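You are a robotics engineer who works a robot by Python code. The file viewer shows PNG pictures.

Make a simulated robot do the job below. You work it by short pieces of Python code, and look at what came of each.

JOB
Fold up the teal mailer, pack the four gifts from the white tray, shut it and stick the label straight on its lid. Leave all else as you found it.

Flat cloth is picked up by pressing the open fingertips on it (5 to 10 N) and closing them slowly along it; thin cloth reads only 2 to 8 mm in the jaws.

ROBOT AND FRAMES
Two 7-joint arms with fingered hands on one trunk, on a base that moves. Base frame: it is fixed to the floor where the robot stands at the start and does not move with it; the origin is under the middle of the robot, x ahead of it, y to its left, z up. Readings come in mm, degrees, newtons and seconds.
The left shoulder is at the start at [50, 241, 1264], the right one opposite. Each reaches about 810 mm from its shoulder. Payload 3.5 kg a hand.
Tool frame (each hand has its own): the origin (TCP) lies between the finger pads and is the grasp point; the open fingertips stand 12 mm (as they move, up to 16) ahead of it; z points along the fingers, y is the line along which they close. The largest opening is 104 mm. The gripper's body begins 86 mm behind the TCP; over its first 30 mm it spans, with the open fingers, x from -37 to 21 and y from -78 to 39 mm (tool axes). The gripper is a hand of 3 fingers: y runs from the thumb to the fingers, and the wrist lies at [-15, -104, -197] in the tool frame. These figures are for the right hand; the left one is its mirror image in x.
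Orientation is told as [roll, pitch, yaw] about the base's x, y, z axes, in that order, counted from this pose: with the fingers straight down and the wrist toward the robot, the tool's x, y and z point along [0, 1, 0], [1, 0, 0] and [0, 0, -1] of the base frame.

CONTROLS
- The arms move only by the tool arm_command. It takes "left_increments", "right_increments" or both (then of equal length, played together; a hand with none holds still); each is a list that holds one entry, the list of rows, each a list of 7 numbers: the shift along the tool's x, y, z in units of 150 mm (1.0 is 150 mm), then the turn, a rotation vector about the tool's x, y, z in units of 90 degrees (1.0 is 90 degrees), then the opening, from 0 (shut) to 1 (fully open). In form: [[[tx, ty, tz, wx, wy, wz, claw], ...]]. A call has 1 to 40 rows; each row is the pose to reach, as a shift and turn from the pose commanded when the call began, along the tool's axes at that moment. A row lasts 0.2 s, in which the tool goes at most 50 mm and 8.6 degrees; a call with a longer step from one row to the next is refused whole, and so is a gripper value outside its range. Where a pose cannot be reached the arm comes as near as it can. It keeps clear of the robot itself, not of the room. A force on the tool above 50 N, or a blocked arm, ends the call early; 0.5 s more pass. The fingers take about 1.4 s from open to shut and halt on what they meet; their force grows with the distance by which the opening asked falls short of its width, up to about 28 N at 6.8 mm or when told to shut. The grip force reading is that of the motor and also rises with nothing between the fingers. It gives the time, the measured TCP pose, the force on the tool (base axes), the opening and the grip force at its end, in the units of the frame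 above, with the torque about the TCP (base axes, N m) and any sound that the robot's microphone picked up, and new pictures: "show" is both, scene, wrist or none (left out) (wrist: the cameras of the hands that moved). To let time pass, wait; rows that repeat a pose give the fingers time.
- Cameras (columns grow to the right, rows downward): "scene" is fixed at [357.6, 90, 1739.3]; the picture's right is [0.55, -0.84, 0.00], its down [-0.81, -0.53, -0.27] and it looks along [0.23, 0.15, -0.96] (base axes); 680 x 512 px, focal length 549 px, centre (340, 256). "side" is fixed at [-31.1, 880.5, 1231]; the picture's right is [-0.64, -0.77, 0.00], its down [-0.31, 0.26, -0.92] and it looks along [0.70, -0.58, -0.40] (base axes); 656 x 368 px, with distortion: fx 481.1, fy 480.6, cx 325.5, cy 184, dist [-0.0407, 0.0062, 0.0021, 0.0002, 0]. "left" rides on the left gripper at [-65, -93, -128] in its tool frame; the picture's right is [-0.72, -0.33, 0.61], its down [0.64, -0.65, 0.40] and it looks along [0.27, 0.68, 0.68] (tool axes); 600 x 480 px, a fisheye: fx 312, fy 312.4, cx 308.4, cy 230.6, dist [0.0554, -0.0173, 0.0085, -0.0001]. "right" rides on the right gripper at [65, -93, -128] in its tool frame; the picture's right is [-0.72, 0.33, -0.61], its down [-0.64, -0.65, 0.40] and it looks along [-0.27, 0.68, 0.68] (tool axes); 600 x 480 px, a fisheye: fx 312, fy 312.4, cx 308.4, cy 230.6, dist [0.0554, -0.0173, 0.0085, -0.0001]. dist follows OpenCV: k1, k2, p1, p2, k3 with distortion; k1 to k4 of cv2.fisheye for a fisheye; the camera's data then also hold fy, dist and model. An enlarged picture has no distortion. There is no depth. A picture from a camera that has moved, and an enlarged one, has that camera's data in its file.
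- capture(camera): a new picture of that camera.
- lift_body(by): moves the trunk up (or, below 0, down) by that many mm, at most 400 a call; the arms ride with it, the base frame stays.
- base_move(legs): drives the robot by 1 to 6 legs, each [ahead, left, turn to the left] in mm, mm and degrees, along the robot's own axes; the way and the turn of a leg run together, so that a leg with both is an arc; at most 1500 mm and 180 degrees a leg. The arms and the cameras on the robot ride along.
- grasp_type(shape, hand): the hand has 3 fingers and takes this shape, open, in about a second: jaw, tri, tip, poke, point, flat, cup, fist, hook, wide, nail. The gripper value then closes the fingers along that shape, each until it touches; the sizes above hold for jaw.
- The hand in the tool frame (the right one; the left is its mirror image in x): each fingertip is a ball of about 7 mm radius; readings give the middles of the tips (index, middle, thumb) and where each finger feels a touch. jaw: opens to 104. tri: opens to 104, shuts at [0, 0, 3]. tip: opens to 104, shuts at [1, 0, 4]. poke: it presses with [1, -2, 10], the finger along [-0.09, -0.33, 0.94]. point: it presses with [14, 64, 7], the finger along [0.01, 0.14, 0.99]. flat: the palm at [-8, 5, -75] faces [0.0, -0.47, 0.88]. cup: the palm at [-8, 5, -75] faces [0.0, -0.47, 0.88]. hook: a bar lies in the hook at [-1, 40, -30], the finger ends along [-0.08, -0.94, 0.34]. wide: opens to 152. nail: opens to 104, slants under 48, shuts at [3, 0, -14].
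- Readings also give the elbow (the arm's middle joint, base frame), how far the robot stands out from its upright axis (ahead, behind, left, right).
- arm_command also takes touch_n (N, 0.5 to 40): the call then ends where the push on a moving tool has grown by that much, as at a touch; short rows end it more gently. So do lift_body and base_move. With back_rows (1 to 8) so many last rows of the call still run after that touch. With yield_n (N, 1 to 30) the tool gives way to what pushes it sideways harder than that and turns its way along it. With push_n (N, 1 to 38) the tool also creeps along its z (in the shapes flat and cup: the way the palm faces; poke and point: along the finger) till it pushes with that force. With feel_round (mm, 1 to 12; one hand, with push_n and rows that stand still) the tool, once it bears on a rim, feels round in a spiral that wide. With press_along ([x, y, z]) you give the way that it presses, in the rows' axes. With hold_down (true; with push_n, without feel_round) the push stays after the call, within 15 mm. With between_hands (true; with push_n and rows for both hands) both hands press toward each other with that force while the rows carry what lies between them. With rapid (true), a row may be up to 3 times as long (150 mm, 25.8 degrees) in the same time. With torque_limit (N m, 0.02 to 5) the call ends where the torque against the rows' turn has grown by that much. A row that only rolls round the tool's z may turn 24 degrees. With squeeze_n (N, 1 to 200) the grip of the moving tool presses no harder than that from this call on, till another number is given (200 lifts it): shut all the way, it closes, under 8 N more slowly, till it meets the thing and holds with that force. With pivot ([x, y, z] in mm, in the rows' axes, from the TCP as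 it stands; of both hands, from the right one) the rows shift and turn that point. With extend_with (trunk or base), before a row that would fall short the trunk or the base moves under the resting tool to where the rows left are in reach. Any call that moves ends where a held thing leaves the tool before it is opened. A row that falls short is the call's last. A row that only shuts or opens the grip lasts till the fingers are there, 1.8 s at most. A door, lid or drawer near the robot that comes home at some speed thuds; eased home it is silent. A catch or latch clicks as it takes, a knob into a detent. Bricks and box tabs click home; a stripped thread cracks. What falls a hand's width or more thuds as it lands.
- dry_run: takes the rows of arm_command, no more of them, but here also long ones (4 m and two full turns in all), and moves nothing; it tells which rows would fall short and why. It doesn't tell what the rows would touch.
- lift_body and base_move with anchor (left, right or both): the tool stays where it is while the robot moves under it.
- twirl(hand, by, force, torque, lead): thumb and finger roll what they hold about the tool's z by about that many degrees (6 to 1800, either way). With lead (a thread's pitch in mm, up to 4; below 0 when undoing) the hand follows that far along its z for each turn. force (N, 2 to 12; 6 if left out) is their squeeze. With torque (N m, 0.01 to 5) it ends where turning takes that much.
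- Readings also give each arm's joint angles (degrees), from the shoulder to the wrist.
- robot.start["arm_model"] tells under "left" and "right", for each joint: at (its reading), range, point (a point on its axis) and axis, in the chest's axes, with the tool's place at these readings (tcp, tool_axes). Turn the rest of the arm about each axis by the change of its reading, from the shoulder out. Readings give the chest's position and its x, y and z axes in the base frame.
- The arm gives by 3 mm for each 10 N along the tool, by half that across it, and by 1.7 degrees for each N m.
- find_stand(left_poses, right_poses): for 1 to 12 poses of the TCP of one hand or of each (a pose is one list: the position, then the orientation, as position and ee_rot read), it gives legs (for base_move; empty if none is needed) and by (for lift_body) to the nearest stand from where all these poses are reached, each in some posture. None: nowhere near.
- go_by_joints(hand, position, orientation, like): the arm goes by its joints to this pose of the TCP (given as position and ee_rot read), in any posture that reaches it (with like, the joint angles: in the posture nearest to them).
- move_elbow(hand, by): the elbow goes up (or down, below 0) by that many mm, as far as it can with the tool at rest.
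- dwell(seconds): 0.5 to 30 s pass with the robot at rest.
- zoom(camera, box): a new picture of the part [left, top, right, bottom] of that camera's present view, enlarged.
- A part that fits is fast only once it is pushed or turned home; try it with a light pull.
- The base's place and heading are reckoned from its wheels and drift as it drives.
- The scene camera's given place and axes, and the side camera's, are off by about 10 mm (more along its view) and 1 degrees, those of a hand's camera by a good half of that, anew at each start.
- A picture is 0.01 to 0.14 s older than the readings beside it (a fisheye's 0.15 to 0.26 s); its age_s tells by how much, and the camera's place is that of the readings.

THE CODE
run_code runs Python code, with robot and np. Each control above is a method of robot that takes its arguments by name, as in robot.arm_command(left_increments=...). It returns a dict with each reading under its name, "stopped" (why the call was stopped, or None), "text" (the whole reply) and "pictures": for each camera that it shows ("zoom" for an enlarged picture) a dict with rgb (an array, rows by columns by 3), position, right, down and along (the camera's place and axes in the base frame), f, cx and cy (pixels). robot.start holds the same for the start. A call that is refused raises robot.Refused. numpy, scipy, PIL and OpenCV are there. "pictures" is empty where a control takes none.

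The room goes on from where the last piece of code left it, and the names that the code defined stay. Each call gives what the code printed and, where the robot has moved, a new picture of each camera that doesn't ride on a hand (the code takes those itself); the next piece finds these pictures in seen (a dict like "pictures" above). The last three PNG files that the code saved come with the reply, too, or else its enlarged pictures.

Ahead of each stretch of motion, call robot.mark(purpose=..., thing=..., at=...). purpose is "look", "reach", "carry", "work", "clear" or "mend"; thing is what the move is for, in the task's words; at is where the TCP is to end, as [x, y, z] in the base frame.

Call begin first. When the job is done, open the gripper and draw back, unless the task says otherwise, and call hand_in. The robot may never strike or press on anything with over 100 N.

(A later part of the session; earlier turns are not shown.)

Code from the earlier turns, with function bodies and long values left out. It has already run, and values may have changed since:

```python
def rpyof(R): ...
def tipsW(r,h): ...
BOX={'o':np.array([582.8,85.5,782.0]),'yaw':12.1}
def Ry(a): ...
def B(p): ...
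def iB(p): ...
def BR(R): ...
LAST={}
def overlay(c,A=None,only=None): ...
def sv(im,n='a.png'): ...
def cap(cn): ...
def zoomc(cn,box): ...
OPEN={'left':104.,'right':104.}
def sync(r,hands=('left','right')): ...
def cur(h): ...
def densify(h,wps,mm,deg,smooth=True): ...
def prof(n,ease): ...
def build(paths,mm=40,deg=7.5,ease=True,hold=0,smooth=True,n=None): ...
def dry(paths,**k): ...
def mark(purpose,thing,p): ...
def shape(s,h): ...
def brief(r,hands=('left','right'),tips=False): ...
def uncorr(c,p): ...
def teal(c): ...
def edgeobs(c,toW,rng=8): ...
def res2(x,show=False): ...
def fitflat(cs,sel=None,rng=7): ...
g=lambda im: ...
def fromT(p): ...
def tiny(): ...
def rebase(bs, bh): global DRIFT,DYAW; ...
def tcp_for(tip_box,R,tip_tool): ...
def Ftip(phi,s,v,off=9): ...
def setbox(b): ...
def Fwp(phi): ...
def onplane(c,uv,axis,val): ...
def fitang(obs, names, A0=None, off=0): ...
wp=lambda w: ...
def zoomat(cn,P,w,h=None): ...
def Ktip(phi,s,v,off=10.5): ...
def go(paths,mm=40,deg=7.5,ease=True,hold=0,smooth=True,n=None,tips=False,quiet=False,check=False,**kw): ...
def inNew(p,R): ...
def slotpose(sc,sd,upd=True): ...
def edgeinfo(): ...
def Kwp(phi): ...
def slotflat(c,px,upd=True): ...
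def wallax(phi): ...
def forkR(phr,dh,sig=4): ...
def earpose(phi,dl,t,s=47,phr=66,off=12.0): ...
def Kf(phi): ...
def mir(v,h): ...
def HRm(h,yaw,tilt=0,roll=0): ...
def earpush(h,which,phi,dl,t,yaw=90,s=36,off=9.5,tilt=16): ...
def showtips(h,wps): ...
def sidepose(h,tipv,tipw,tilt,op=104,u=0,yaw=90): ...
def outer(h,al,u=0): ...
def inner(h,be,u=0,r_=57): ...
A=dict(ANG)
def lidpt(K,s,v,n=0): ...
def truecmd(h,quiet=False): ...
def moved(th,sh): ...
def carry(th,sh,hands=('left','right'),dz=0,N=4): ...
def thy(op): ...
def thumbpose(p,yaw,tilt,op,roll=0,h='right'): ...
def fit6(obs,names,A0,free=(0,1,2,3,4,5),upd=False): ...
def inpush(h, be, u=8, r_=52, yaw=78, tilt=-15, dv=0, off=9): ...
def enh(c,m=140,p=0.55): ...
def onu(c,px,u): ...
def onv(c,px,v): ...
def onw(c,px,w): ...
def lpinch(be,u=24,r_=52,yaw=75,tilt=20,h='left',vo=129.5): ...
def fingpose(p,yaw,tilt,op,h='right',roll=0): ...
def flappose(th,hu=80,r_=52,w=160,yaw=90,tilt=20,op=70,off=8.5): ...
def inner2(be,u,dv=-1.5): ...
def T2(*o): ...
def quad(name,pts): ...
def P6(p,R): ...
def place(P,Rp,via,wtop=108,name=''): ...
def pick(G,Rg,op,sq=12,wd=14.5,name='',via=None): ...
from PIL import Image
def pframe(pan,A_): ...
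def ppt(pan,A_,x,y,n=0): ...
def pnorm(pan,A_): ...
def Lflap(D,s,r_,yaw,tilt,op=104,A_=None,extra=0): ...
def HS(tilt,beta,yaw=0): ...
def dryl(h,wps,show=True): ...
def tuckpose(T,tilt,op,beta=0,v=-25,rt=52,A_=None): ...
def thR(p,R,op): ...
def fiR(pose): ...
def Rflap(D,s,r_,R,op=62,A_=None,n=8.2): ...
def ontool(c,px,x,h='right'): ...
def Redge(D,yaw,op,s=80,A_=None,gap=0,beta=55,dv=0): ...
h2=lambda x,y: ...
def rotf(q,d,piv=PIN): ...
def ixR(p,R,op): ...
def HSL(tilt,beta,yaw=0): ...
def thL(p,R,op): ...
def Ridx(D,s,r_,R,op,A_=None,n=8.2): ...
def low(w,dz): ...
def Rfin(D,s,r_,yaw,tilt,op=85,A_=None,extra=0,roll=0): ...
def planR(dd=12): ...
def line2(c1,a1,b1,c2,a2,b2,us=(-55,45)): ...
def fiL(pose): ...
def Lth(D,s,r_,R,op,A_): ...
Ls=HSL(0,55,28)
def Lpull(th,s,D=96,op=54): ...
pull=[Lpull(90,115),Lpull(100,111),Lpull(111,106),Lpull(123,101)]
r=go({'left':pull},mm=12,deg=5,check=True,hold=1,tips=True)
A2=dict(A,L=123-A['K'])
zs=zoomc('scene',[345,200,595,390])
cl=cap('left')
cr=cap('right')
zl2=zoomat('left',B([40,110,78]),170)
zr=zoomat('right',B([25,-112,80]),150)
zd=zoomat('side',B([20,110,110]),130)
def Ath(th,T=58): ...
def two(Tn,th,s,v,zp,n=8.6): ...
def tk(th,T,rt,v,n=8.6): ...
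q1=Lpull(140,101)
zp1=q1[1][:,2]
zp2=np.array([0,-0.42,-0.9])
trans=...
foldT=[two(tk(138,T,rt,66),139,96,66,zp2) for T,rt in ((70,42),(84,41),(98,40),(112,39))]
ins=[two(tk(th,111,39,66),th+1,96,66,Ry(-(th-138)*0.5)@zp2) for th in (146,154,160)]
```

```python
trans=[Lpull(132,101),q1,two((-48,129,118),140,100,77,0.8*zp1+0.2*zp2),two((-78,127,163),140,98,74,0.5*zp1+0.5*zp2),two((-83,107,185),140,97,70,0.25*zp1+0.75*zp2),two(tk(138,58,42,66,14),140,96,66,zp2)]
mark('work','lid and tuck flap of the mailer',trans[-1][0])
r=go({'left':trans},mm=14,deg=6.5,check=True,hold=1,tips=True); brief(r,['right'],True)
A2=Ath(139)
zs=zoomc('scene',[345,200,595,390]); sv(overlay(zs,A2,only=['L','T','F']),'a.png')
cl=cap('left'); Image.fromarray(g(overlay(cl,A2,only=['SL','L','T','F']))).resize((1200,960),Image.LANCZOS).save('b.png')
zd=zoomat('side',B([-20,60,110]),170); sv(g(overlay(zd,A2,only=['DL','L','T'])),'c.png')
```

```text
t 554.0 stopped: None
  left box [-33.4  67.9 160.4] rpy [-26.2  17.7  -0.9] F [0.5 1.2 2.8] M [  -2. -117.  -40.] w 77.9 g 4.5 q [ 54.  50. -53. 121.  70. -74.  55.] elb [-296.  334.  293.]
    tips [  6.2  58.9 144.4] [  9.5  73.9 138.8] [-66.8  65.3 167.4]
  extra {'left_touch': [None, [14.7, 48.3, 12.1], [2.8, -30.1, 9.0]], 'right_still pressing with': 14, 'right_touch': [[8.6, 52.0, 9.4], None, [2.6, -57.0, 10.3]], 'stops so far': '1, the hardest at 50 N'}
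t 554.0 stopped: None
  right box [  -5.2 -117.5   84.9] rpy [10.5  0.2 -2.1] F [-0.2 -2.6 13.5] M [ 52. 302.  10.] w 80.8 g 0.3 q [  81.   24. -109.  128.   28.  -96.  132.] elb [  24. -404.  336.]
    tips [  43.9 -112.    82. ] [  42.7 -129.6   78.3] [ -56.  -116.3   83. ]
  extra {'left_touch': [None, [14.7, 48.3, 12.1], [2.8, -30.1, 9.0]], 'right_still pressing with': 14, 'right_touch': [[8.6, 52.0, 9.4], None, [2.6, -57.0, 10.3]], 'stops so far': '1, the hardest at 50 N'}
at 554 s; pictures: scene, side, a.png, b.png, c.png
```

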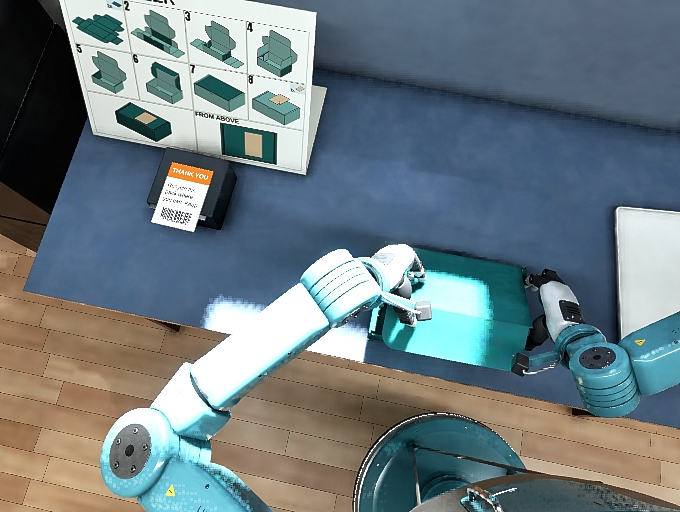

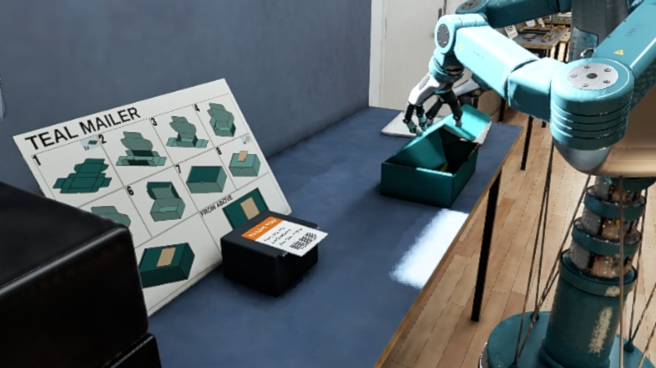

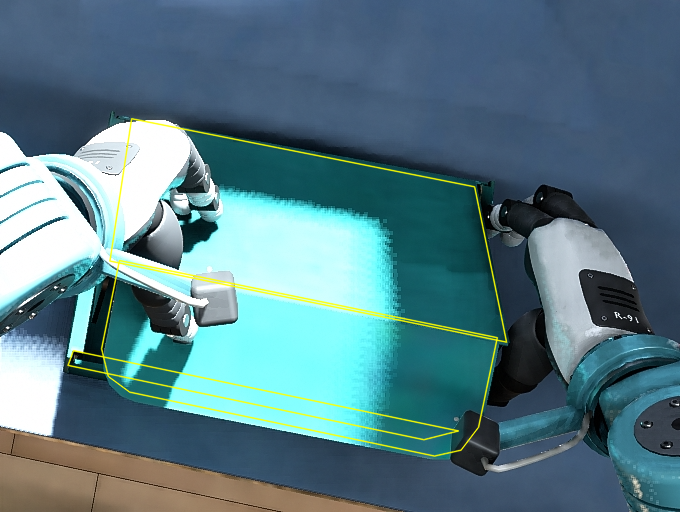

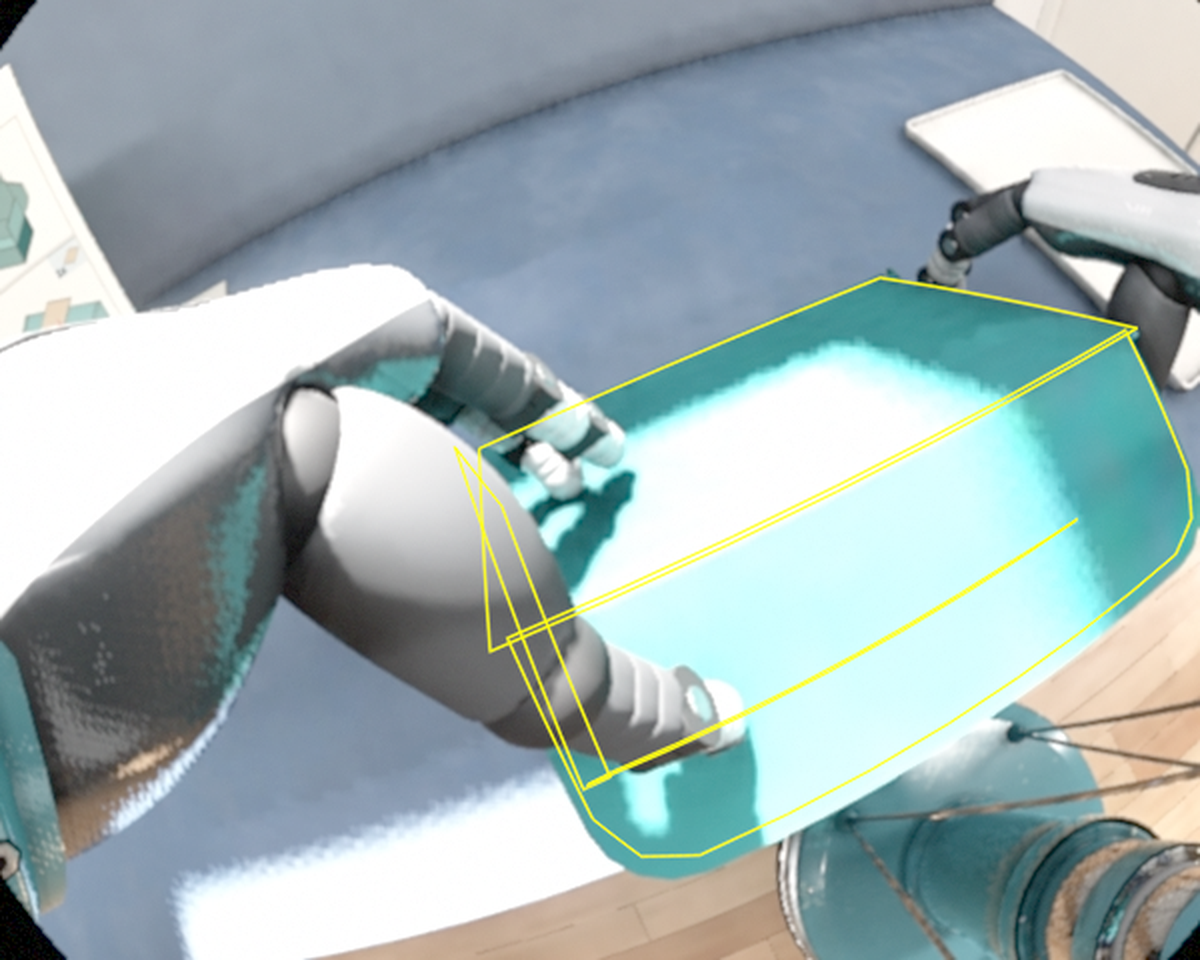

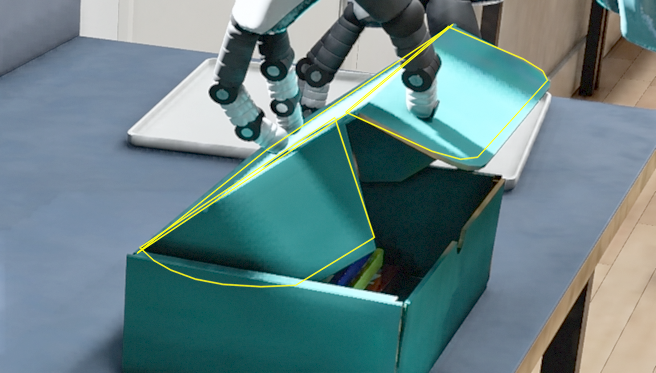

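```python
foldT=[two(tk(138,T,rt,66),139,96,66,zp2) for T,rt in ((70,39),(84,38),(98,37),(113,37))]
r=go({'left':foldT},mm=7,deg=4,check=True,hold=2,tips=True); brief(r,['right'],True)
A2=Ath(138,113)
cl=cap('left'); Image.fromarray(g(overlay(cl,A2,only=['SL','L','T','F']))).resize((1200,960),Image.LANCZOS).save('b.png')
zd=zoomat('side',B([-20,60,110]),170); sv(g(overlay(zd,A2,only=['DL','L','T'])),'c.png')
cr=cap('right'); Image.fromarray(g(overlay(cr,A2,only=['L','T','F']))).resize((1200,960),Image.LANCZOS).save('a.png')
```

```text
t 556.0 stopped: None
  left box [-25.1  66.2 144.4] rpy [-25.   -3.5  -1.8] F [-4.9  2.   3.2] M [ 20. 164. -50.] w 70.3 g 5.1 q [ 41.  57. -51. 130.  48. -53.  54.] elb [-353.  347.  286.]
    tips [ 17.4  57.3 145.5] [ 16.2  73.6 139.2] [-64.3  65.8 139.5]
  extra {'left_mean force': [-4.5, 0.0, 3.63], 'left_touch': [None, None, [1.4, -35.6, 5.4]], 'right_mean force': [0.85, -2.18, 12.63], 'right_still pressing with': 14, 'right_touch': [[8.2, 52.9, 9.3], None, [2.7, -56.2, 10.5]], 'stops so far': '1, the hardest at 50 N'}
t 556.0 stopped: None
  right box [  -5.1 -117.    84.6] rpy [10.5  0.1 -2.3] F [ 0.6 -1.6 12.7] M [ 35. 201. -40.] w 80.8 g 0.6 q [  81.   24. -109.  128.   28.  -96.  132.] elb [  25. -403.  338.]
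    tips [  44.9 -112.9   82.9] [  42.8 -129.2   78.1] [ -56.1 -114.6   82.6]
  extra {'left_mean force': [-4.5, 0.0, 3.63], 'left_touch': [None, None, [1.4, -35.6, 5.4]], 'right_mean force': [0.85, -2.18, 12.63], 'right_still pressing with': 14, 'right_touch': [[8.2, 52.9, 9.3], None, [2.7, -56.2, 10.5]], 'stops so far': '1, the hardest at 50 N'}
at 557 s; pictures: scene, side, b.png, c.png, a.png
```

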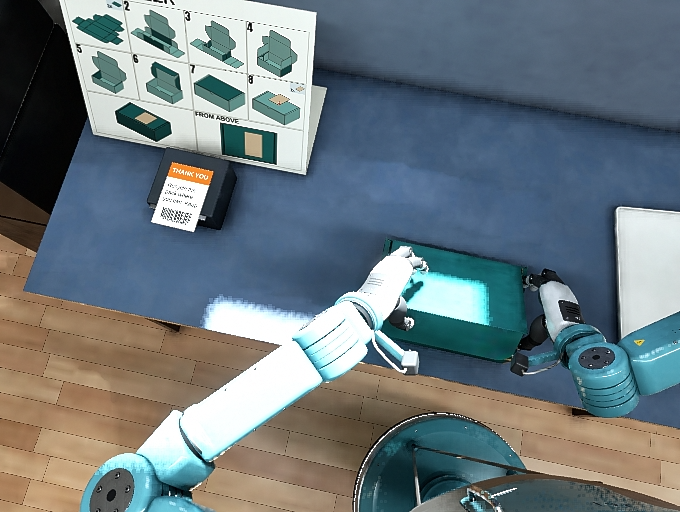

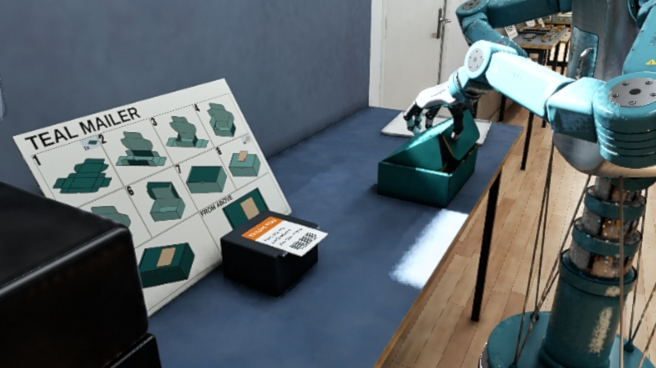

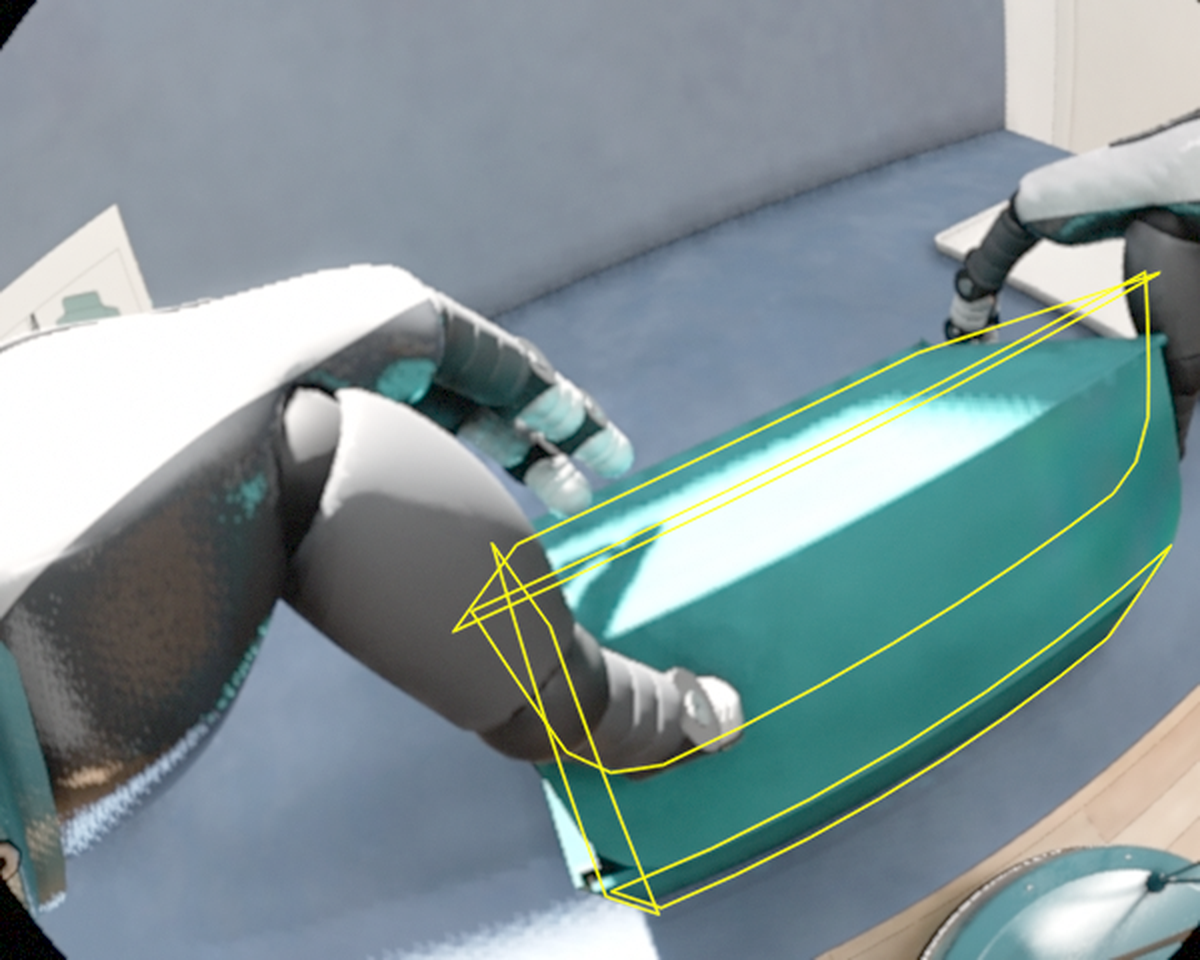

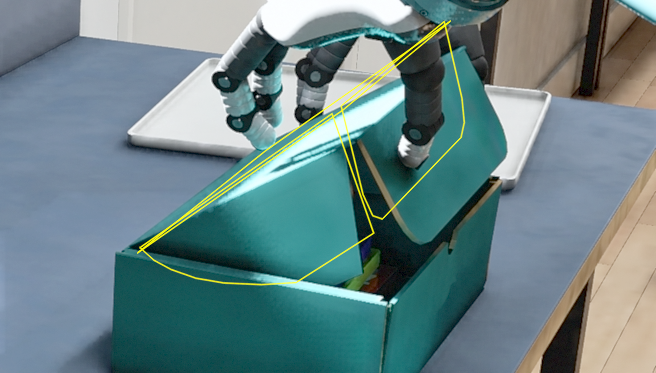

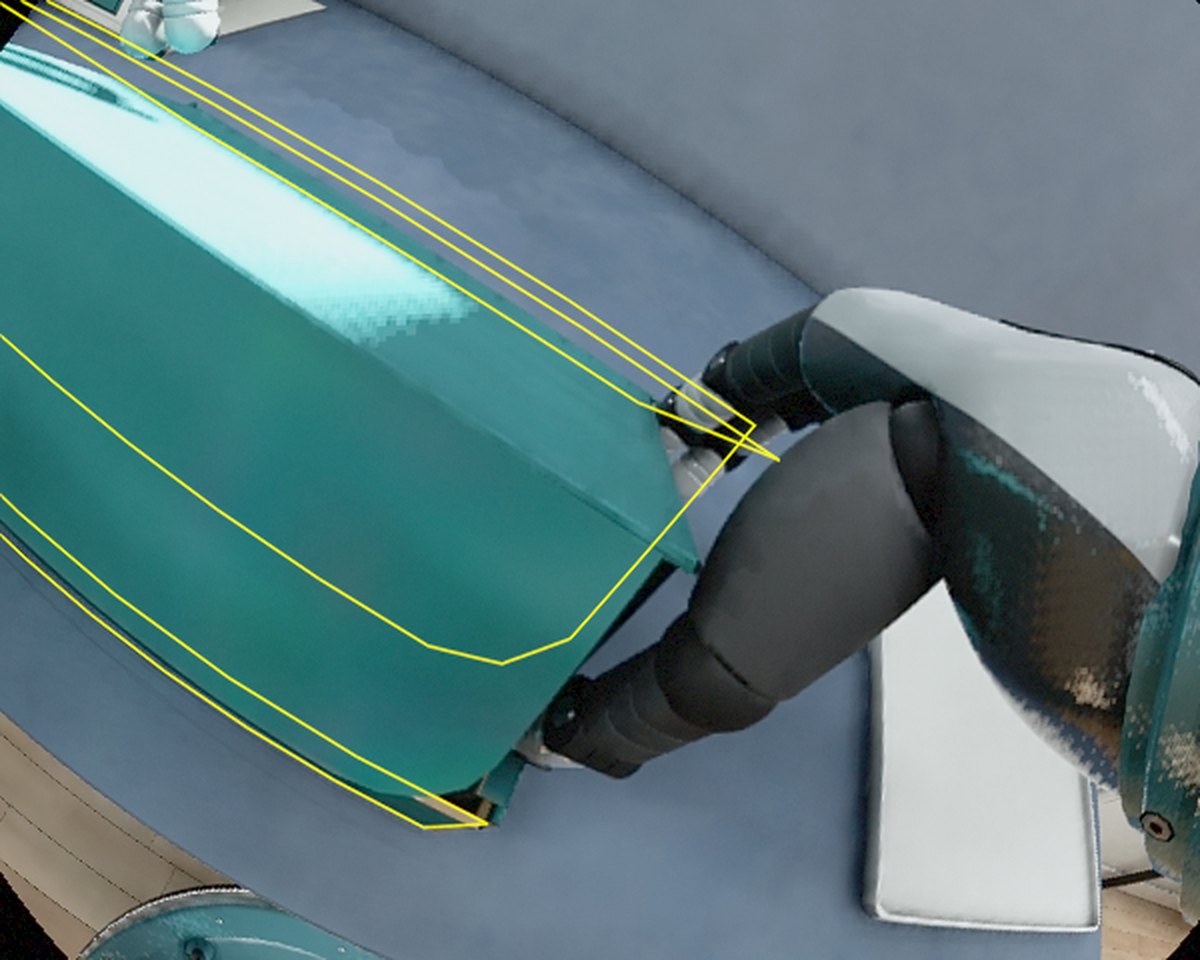

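```python
zd=zoomat('side',B([-30,50,95]),125); sv(g(zd['rgb']),'a.png')
zs=zoomc('scene',[360,220,560,375]); sv(g(zs['rgb']),'b.png')
zr=zoomat('right',B([-70,-95,78]),120); sv(g(zr['rgb']),'c.png')
```

```text
at 560 s; pictures: a.png, b.png, c.png
```

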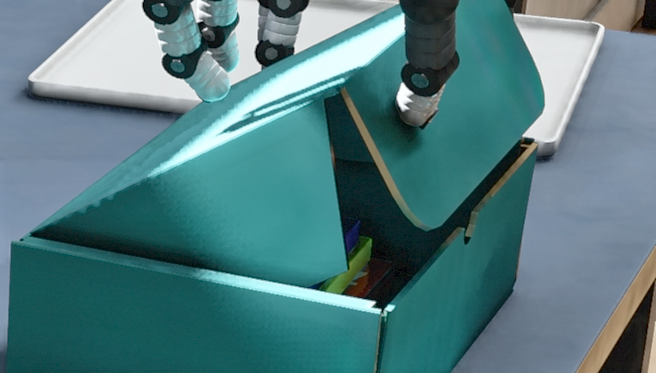

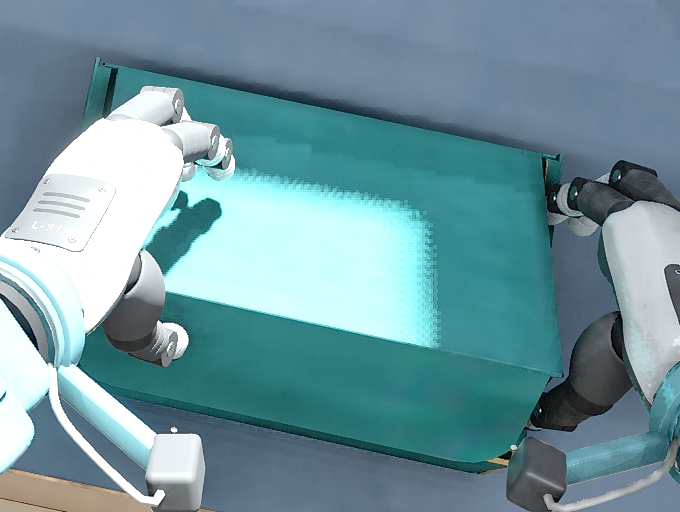

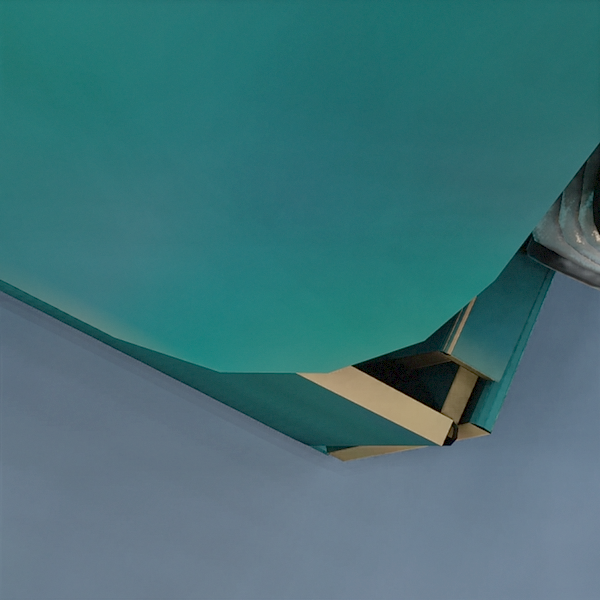

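```python
obs=[(zd,(12,243),'SL',(78,194)),(zd,(381,314),'SL',(-78,194)),(zd,(340,88),'L',(301,107.5)),(zd,(385,175),'T',((301,102.5),(350,102.5))),(zd,(430,230),'T',(370,83)),(zd,(349,268),'DL',(271.5,173)),(zd,(533,143),'F',(-151.5,-115.5)),
(zs,(96,59),'SL',(78,194)),(zs,(563,156),'SR',(78,-194)),(zs,(562,376),'L',(301,-107.5)),(zs,(170,293),'L',((301,-100,-3),(301,100,-3))),(zs,(430,348),'L',((301,-100,-3),(301,100,-3))),(zs,(200,413),'T',((370,-83,-3),(370,83,-3))),(zs,(440,458),'T',((370,-83,-3),(370,83,-3))),
(zr,(449,433),'F',(-151.5,-115.5)),(zr,(222,372),'T',(370,-83,-3)),(zr,(20,290),'T',((370,-83,-3),(370,83,-3)))]
y,an=fit6(obs,['K','L','T','DL'],dict(A,L=54,T=92,DL=88),free=(0,1,5),upd=True); A.update(an); print(BOX)
th=A['K']+A['L']; print('theta',th,'hinge',ppt('K',A,151.5,0).round(1),'crease',ppt('T',A,301,0,-1.5).round(1),'tip',ppt('T',A,370,0,1.5).round(1),'wall top',ppt('F',A,-151.5,0,0).round(1))
r=LAST['r']; brief(r,tips=True)
print('thumb in tuck frame',(np.linalg.inv(pframe('T',A))@np.r_[iB(tipsW(r,'left')[2]),1]).round(1))
sv(g(overlay(zd,A,only=['L','T','DL','F','SL'])),'a.png')
```

```text
d [ 2.3 -0.   0.   0.   0.  -0.4] {'K': 92.7, 'L': 53.4, 'T': 92.1, 'DL': 86.5} res max 4.9 rms 1.3
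{'o': array([601.9,  32.1, 783. ]), 'yaw': np.float64(20.68667569491689)}
theta 146.0122768596064 hinge [72.6  0.  72.4] crease [-47.3   0.  154.4] tip [-86.3   0.   97.4] wall top [-76.9   0.   72.5]
t 556.0 stopped: None
  left box [-27.8  66.  144.4] rpy [-25.   -3.5  -1.4] F [-4.9  2.   3.2] M [ 19. 164. -50.] w 70.3 g 5.1 q [ 41.  57. -51. 130.  48. -53.  54.] elb [-358.  344.  286.]
    tips [ 14.7  57.4 145.5] [ 13.5  73.7 139.2] [-67.   65.4 139.5]
  right box [  -6.6 -117.1   84.6] rpy [10.5  0.1 -1.9] F [ 0.6 -1.6 12.7] M [ 33. 201. -40.] w 80.8 g 0.6 q [  81.   24. -109.  128.   28.  -96.  132.] elb [  25. -403.  338.]
    tips [  43.4 -112.6   82.9] [  41.3 -128.9   78.1] [ -57.7 -115.    82.6]
  extra {'left_mean force': [-4.5, 0.0, 3.63], 'left_touch': [None, None, [1.4, -35.6, 5.4]], 'right_mean force': [0.85, -2.18, 12.63], 'right_still pressing with': 14, 'right_touch': [[8.2, 52.9, 9.3], None, [2.7, -56.2, 10.5]], 'stops so far': '1, the hardest at 50 N'}
thumb in tuck frame [324.   65.4  -7.4   1. ]
at 560 s; pictures: a.png
```

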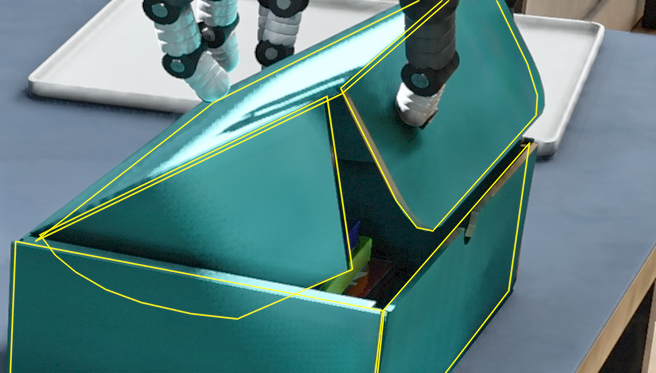

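```python
A['DL']=87
re=[two(tk(143,74,24,64,10),143,94,64,zp2),two(tk(141,58,34,48,18),141,97,48,zp2),two(tk(140,58,54,22,19),140,100,22,zp2)]
foldT=[two(tk(139,T,rt,20),140,100,20,zp2) for T,rt in ((60,55),(72,54),(86,53),(100,52),(114,51))]
ins=[two(tk(th,113,50,20),th+1,100,20,Ry(-(th-139)*0.5)@zp2) for th in (147,153,157)]
for q in re+foldT+ins: print(q[0].round(),'op',round(q[2]),rpyof(q[1]),[f.round() for f in fiL(q)],(q[0]+q[1]@[0,-q[2]/2-7.6,3]).round())
print(tk(139,114,69,0,0).round(),tk(157,113,69,0,0).round())
dry({'left':re+foldT+ins},mm=12)
mark('mend','tuck flap of the mailer',re[-1][0])
r=go({'left':re},mm=12,deg=5,check=True,hold=2,tips=True,squeeze_n=200); brief(r,['right'],True)
zd=zoomat('side',B([-30,40,115]),150); sv(g(overlay(zd,Ath(140,59),only=['DL','L','T'])),'c.png')
```

```text
[-31.  64. 150.] op 62 [-25.5  11.7  -1.4] [array([  6.,  56., 141.]), array([  5.,  72., 134.])] [-70.  64. 155.]
[-36.  48. 160.] op 75 [-26.2  17.8  -1.2] [array([  6.,  40., 145.]), array([  4.,  56., 138.])] [-80.  48. 171.]
[-45.  22. 160.] op 90 [-25.6  12.2  -1. ] [array([  5.,  14., 148.]), array([  3.,  30., 141.])] [-97.  22. 168.]
[-44.  20. 155.] op 84 [-25.2   7.6  -1.1] [array([  4.,  12., 148.]), array([  4.,  28., 141.])] [-93.  20. 159.]
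[-42.  20. 150.] op 78 [-25.    1.6  -1.1] [array([  4.,  12., 148.]), array([  4.,  28., 141.])] [-89.  20. 149.]
[-39.  20. 145.] op 71 [-25.1  -5.3  -1.2] [array([  3.,  12., 148.]), array([  4.,  28., 140.])] [-81.  20. 138.]
[-34.  20. 140.] op 62 [-25.5 -12.2  -1.4] [array([  2.,  12., 147.]), array([  4.,  28., 140.])] [-72.  20. 130.]
[-29.  20. 137.] op 52 [-26.1 -18.9  -1.6] [array([  2.,  12., 147.]), array([  5.,  28., 140.])] [-60.  20. 124.]
[-38.  20. 123.] op 52 [-26.4 -25.8  -1.7] [array([ -8.,  12., 136.]), array([ -4.,  28., 130.])] [-67.  20. 106.]
[-42.  21. 111.] op 52 [-26.8 -31.8  -1.8] [array([-14.,  12., 128.]), array([-10.,  28., 121.])] [-70.  20.  91.]
[-45.  21. 103.] op 52 [-27.1 -35.8  -1.8] [array([-18.,  13., 121.]), array([-13.,  27., 115.])] [-71.  20.  81.]
[-57.   0. 104.] [-62.   0.  62.]
15 rows: every row is in reach
left fingertips at the last pose, as now bent (base frame): [[589.0, 40.0, 909.0], [586.0, 55.0, 902.0], [524.0, 24.0, 860.0]]
t 564.9 stopped: None
  left box [-45.7  21.4 161.6] rpy [-25.4  12.3  -1. ] F [1.8 0.7 0.5] M [ 20. -61. -30.] w 92.1 g 0.1 q [ 53.  47. -56. 129.  59. -74.  63.] elb [-291.  322.  285.]
    tips [  4.6  13.6 149.9] [  5.6  29.1 142.2] [-98.   21.2 169.9]
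  extra {'left_mean force': [0.91, 0.09, 0.39], 'left_touch': [None, [14.3, 55.9, 10.7], None], 'right_mean force': [0.45, -1.92, 12.91], 'right_still pressing with': 14, 'right_touch': [[9.7, 52.9, 9.5], None, [2.5, -57.5, 9.6]], 'stops so far': '1, the hardest at 50 N'}
t 564.9 stopped: None
  right box [  -6.  -116.6   83.9] rpy [10.6  0.1 -1.9] F [-0.8 -2.4 12.6] M [ 72. 133. -50.] w 80.9 g 0.6 q [  81.   24. -109.  128.   28.  -96.  132.] elb [  23. -402.  338.]
    tips [  43.9 -112.2   82.2] [  41.9 -128.5   77.4] [ -57.1 -114.6   81.9]
  extra {'left_mean force': [0.91, 0.09, 0.39], 'left_touch': [None, [14.3, 55.9, 10.7], None], 'right_mean force': [0.45, -1.92, 12.91], 'right_still pressing with': 14, 'right_touch': [[9.7, 52.9, 9.5], None, [2.5, -57.5, 9.6]], 'stops so far': '1, the hardest at 50 N'}
at 565 s; pictures: scene, side, c.png
```

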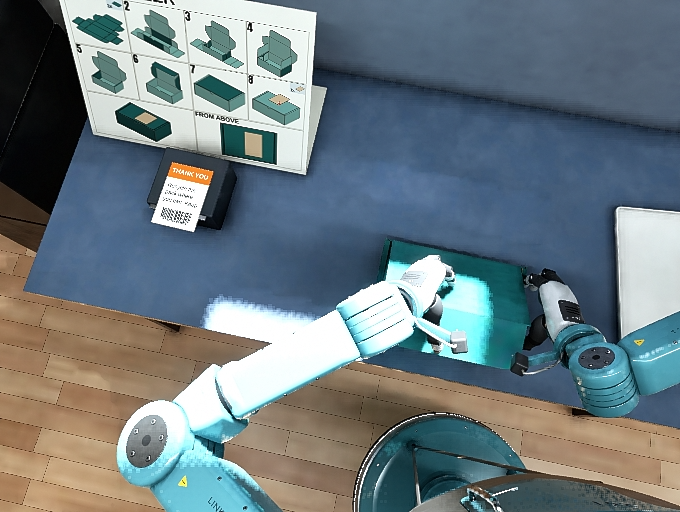

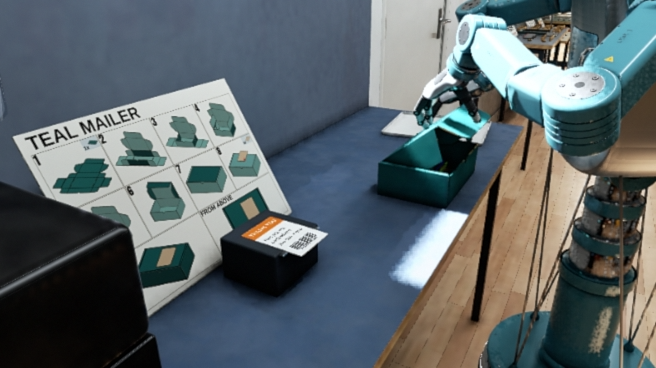

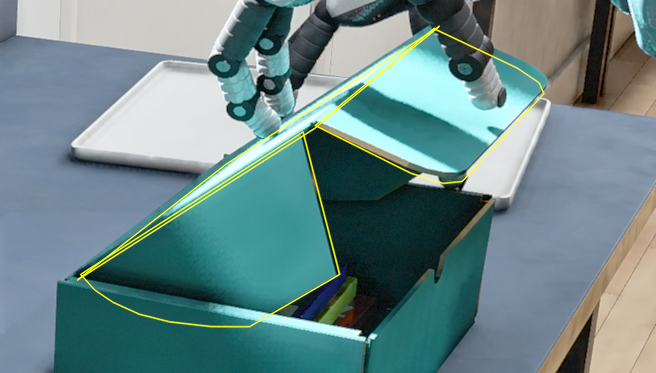

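```python
mark('work','tuck flap of the mailer',foldT[-1][0])
r=go({'left':foldT},mm=8,deg=5,check=True,hold=1,tips=True); brief(r,['right'],True)
A2=Ath(139,114)
zd=zoomat('side',B([-30,50,95]),125); sv(g(overlay(zd,A2,only=['DL','L','T'])),'c.png')
cr=cap('right'); Image.fromarray(g(overlay(cr,A2,only=['L','T','F']))).resize((1200,960),Image.LANCZOS).save('a.png')
```

```text
t 567.4 stopped: None
  left box [-33.4  20.8 138.4] rpy [-26.3 -18.4  -1.7] F [-6.6  0.9  4.1] M [  0. 171. -30.] w 60.7 g 0.1 q [ 29.  54. -54. 135.  17. -43.  66.] elb [-377.  328.  253.]
    tips [  1.7  11.8 147.6] [  5.   27.2 142.4] [-65.   18.3 126.1]
  extra {'left_touch': [None, None, [0.0, -28.3, 6.9]], 'right_still pressing with': 14, 'right_touch': [[8.5, 54.3, 9.2], None, [3.0, -56.4, 9.7]], 'stops so far': '1, the hardest at 50 N'}
t 567.4 stopped: None
  right box [  -6.3 -116.8   83.8] rpy [10.6  0.2 -1.9] F [ 1.2 -1.9 12.5] M [  76.  174. -120.] w 80.3 g 0.1 q [  81.   24. -109.  128.   28.  -96.  132.] elb [  23. -401.  333.]
    tips [  43.7 -112.3   82. ] [  41.6 -128.6   77.2] [ -56.2 -114.1   82.2]
  extra {'left_touch': [None, None, [0.0, -28.3, 6.9]], 'right_still pressing with': 14, 'right_touch': [[8.5, 54.3, 9.2], None, [3.0, -56.4, 9.7]], 'stops so far': '1, the hardest at 50 N'}
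at 568 s; pictures: scene, side, c.png, a.png
```

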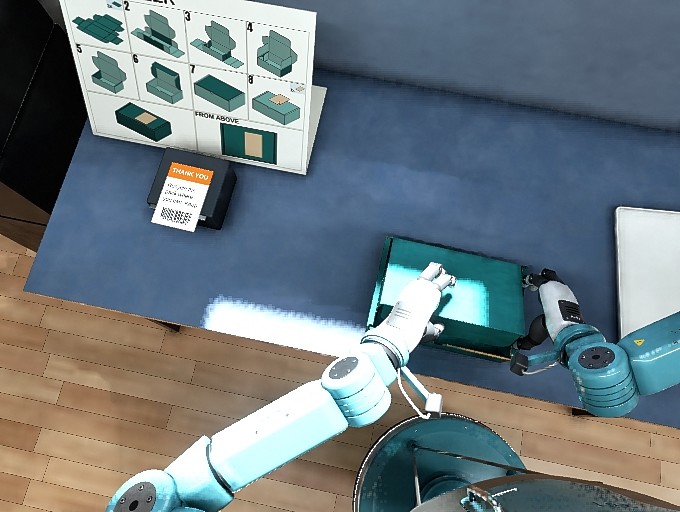

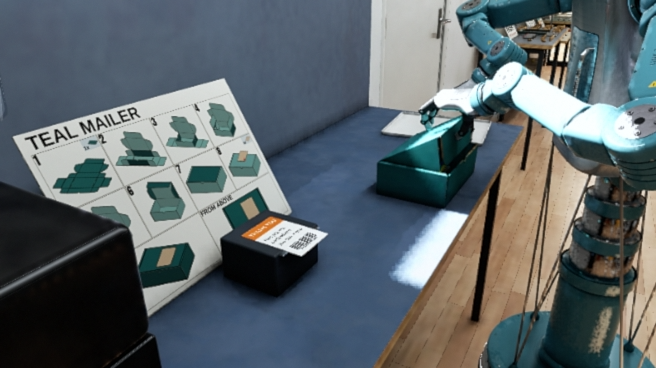

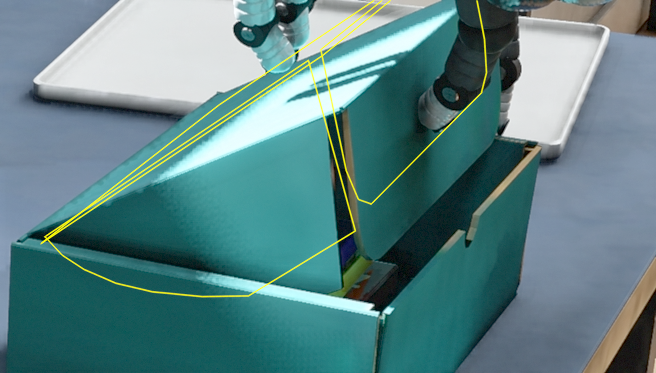

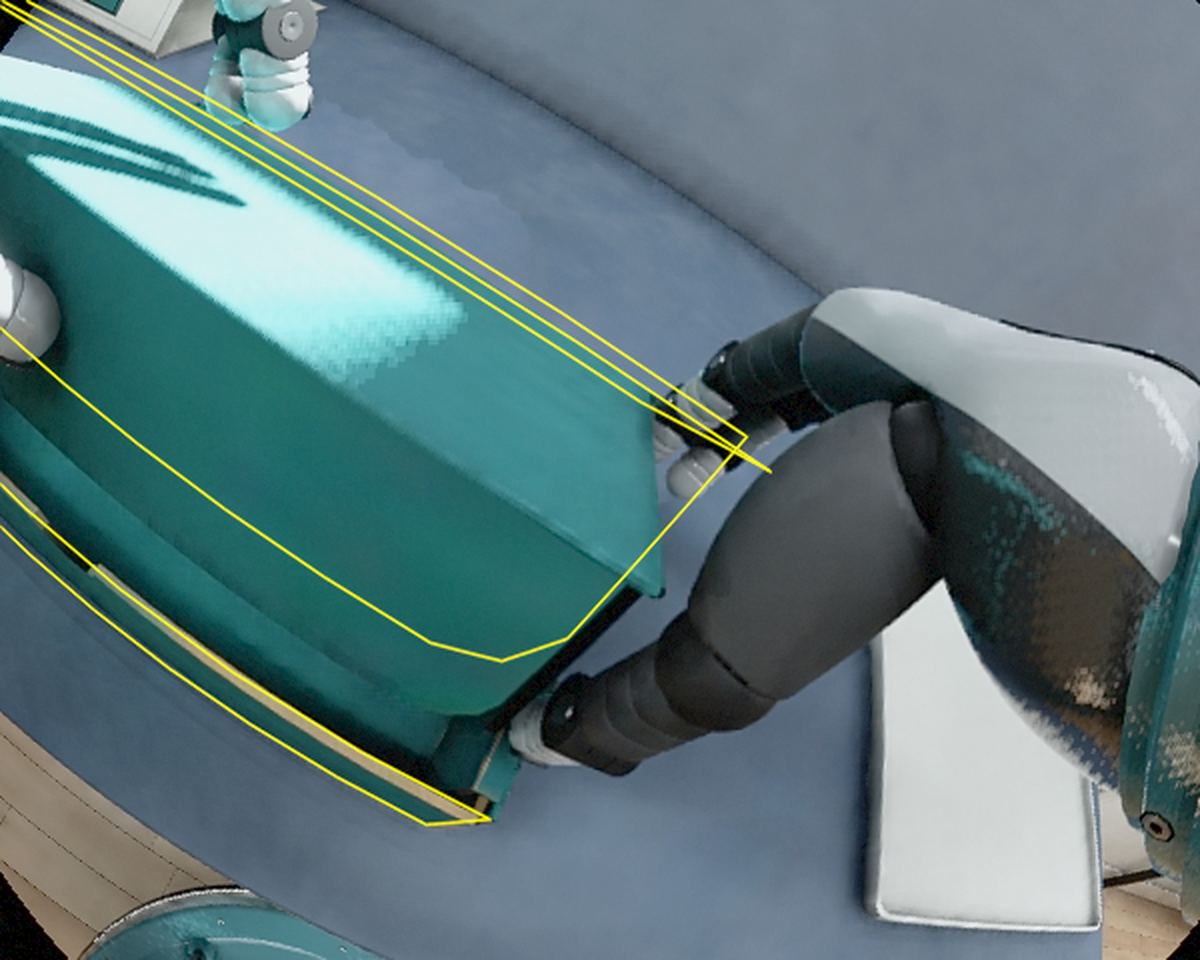

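```python
obs=[(zd,(11,243),'SL',(78,194)),(zd,(379,315),'SL',(-78,194)),(zd,(340,108),'L',(301,107.5)),(zd,(353,200),'T',((301,102.5),(350,102.5))),(zd,(374,261),'T',(370,83)),(zd,(342,290),'DL',(271.5,173)),(zd,(538,147),'F',(-151.5,-115.5)),
(cr,h2(490,820),'F',(-151.5,-115.5)),(cr,h2(663,594),'L',(301,-107.5)),(cr,h2(420,705),'T',(370,-83,-3)),(cr,h2(100,570),'F',((-151.5,-100),(-151.5,100)))]
y,an=fit6(obs,['K','L','T'],dict(A,L=58,T=112),free=(0,1,5),upd=True); A.update(an); print(BOX)
th=A['K']+A['L']; H=ppt('K',A,151.5,0); print('theta',th,'hinge',H.round(1),'tip',ppt('T',A,370,0,1.5).round(1),'radius',np.linalg.norm(ppt('T',A,370,0,1.5)-H).round(1))
Tn=iB(tipsW(LAST['r'],'left')[2]); print('thumb',Tn.round(1),(np.linalg.inv(pframe('T',A))@np.r_[Tn,1]).round(1))
pc,Rc=cur('left'); Tc=pc+Rc@[0,-OPEN['left']/2-7.6,3]; print('cmd thumb',Tc.round(1))
def rotH(p,a): return H*[1,0,1]+Ry(-a)@(np.array(p)-H*[1,0,1])
ins=[two(rotH(Tc,a),t,s_,20,Ry(-a*0.4)@zp2) for a,t,s_ in ((4,th-2,101),(9,th+7,103),(14,th+14,105))]
for q in ins: print(q[0].round(),'op',round(q[2]),rpyof(q[1]),[f.round() for f in fiL(q)],(q[0]+q[1]@[0,-q[2]/2-7.6,3]).round())
dry({'left':ins},mm=8)
```

```text
d [ 2.4 -2.1  0.   0.   0.  -0.6] {'K': 90.3, 'L': 59.2, 'T': 110.8} res max 3.7 rms 1.06
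{'o': array([604.9,  31.1, 783. ]), 'yaw': np.float64(20.09958627352939)}
theta 149.54731905916663 hinge [75.6  0.  72.5] tip [-63.4   0.   80.3] radius 139.2
thumb [-67.6  19.7 126.1] [325.5  19.7 -13.4   1. ]
cmd thumb [-63.1  21.4 123.8]
[-36.  21. 128.] op 52 [-25.9 -19.6  -2.9] [array([ -5.,  12., 138.]), array([ -2.,  28., 131.])] [-66.  21. 114.]
[-43.  21. 115.] op 45 [-25.8 -22.3  -3.3] [array([-15.,  12., 126.]), array([-12.,  28., 119.])] [-69.  21. 101.]
[-47.  21. 104.] op 41 [-25.9 -26.3  -3.7] [array([-23.,  12., 115.]), array([-19.,  28., 108.])] [-71.  21.  89.]
6 rows: every row is in reach
left fingertips at the last pose, as now bent (base frame): [[587.0, 37.0, 900.0], [583.0, 52.0, 894.0], [528.0, 24.0, 869.0]]
at 568 s; pictures: scene, side
```

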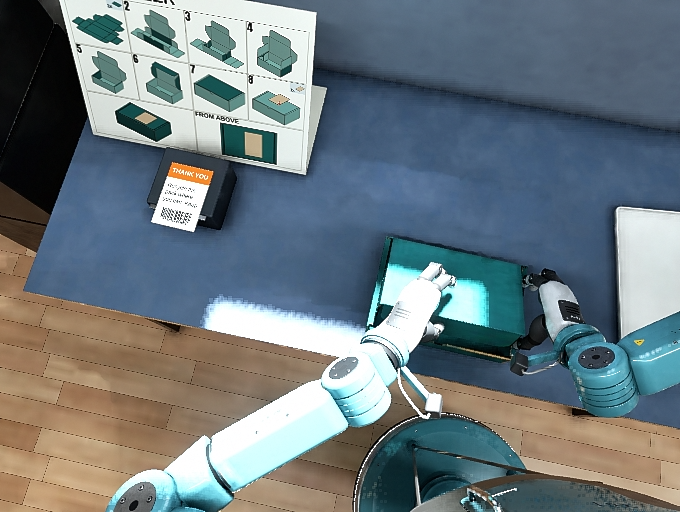

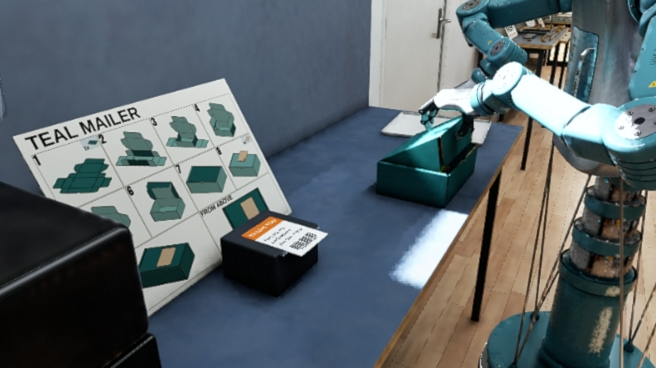

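```python
mark('work','lid of the mailer',ins[-1][0])
r=go({'left':ins},mm=8,check=True,hold=1,tips=True); brief(r,['right'],True)
A2=Ath(163,111)
zd=zoomat('side',B([-30,50,85]),125); sv(g(overlay(zd,A2,only=['L','T'])),'c.png')
cr=cap('right'); Image.fromarray(g(cr['rgb'])).resize((1200,960),Image.LANCZOS).save('a.png')
```

```text
t 569.5 stopped: None
  left box [-50.1  20.9 104.1] rpy [-25.7 -26.8  -3.7] F [-2.5 -0.8  3.4] M [  71. -186.   50.] w 47.7 g 5.0 q [ 15.  54. -50. 131.   0. -28.  66.] elb [-430.  310.  235.]
    tips [-24.7  12.5 116.7] [-15.6  26.3 112.9] [-75.7  20.6  89.2]
  extra {'left_touch': [None, [15.4, 35.2, 12.2], [0.7, -25.2, 5.3]], 'right_still pressing with': 14, 'right_touch': [[7.4, 53.8, 8.4], None, [3.6, -56.7, 9.9]], 'stops so far': '1, the hardest at 50 N'}
t 569.5 stopped: None
  right box [  -7.  -114.7   84. ] rpy [10.6  0.2 -1.3] F [ 1.2 -1.  14. ] M [ 90. 276. -40.] w 83.6 g 1.2 q [  81.   24. -108.  128.   28.  -96.  131.] elb [  25. -399.  333.]
    tips [  42.9 -109.7   82.2] [  41.1 -126.    77.4] [ -57.5 -111.8   81.9]
  extra {'left_touch': [None, [15.4, 35.2, 12.2], [0.7, -25.2, 5.3]], 'right_still pressing with': 14, 'right_touch': [[7.4, 53.8, 8.4], None, [3.6, -56.7, 9.9]], 'stops so far': '1, the hardest at 50 N'}
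at 570 s; pictures: scene, side, c.png, a.png
```

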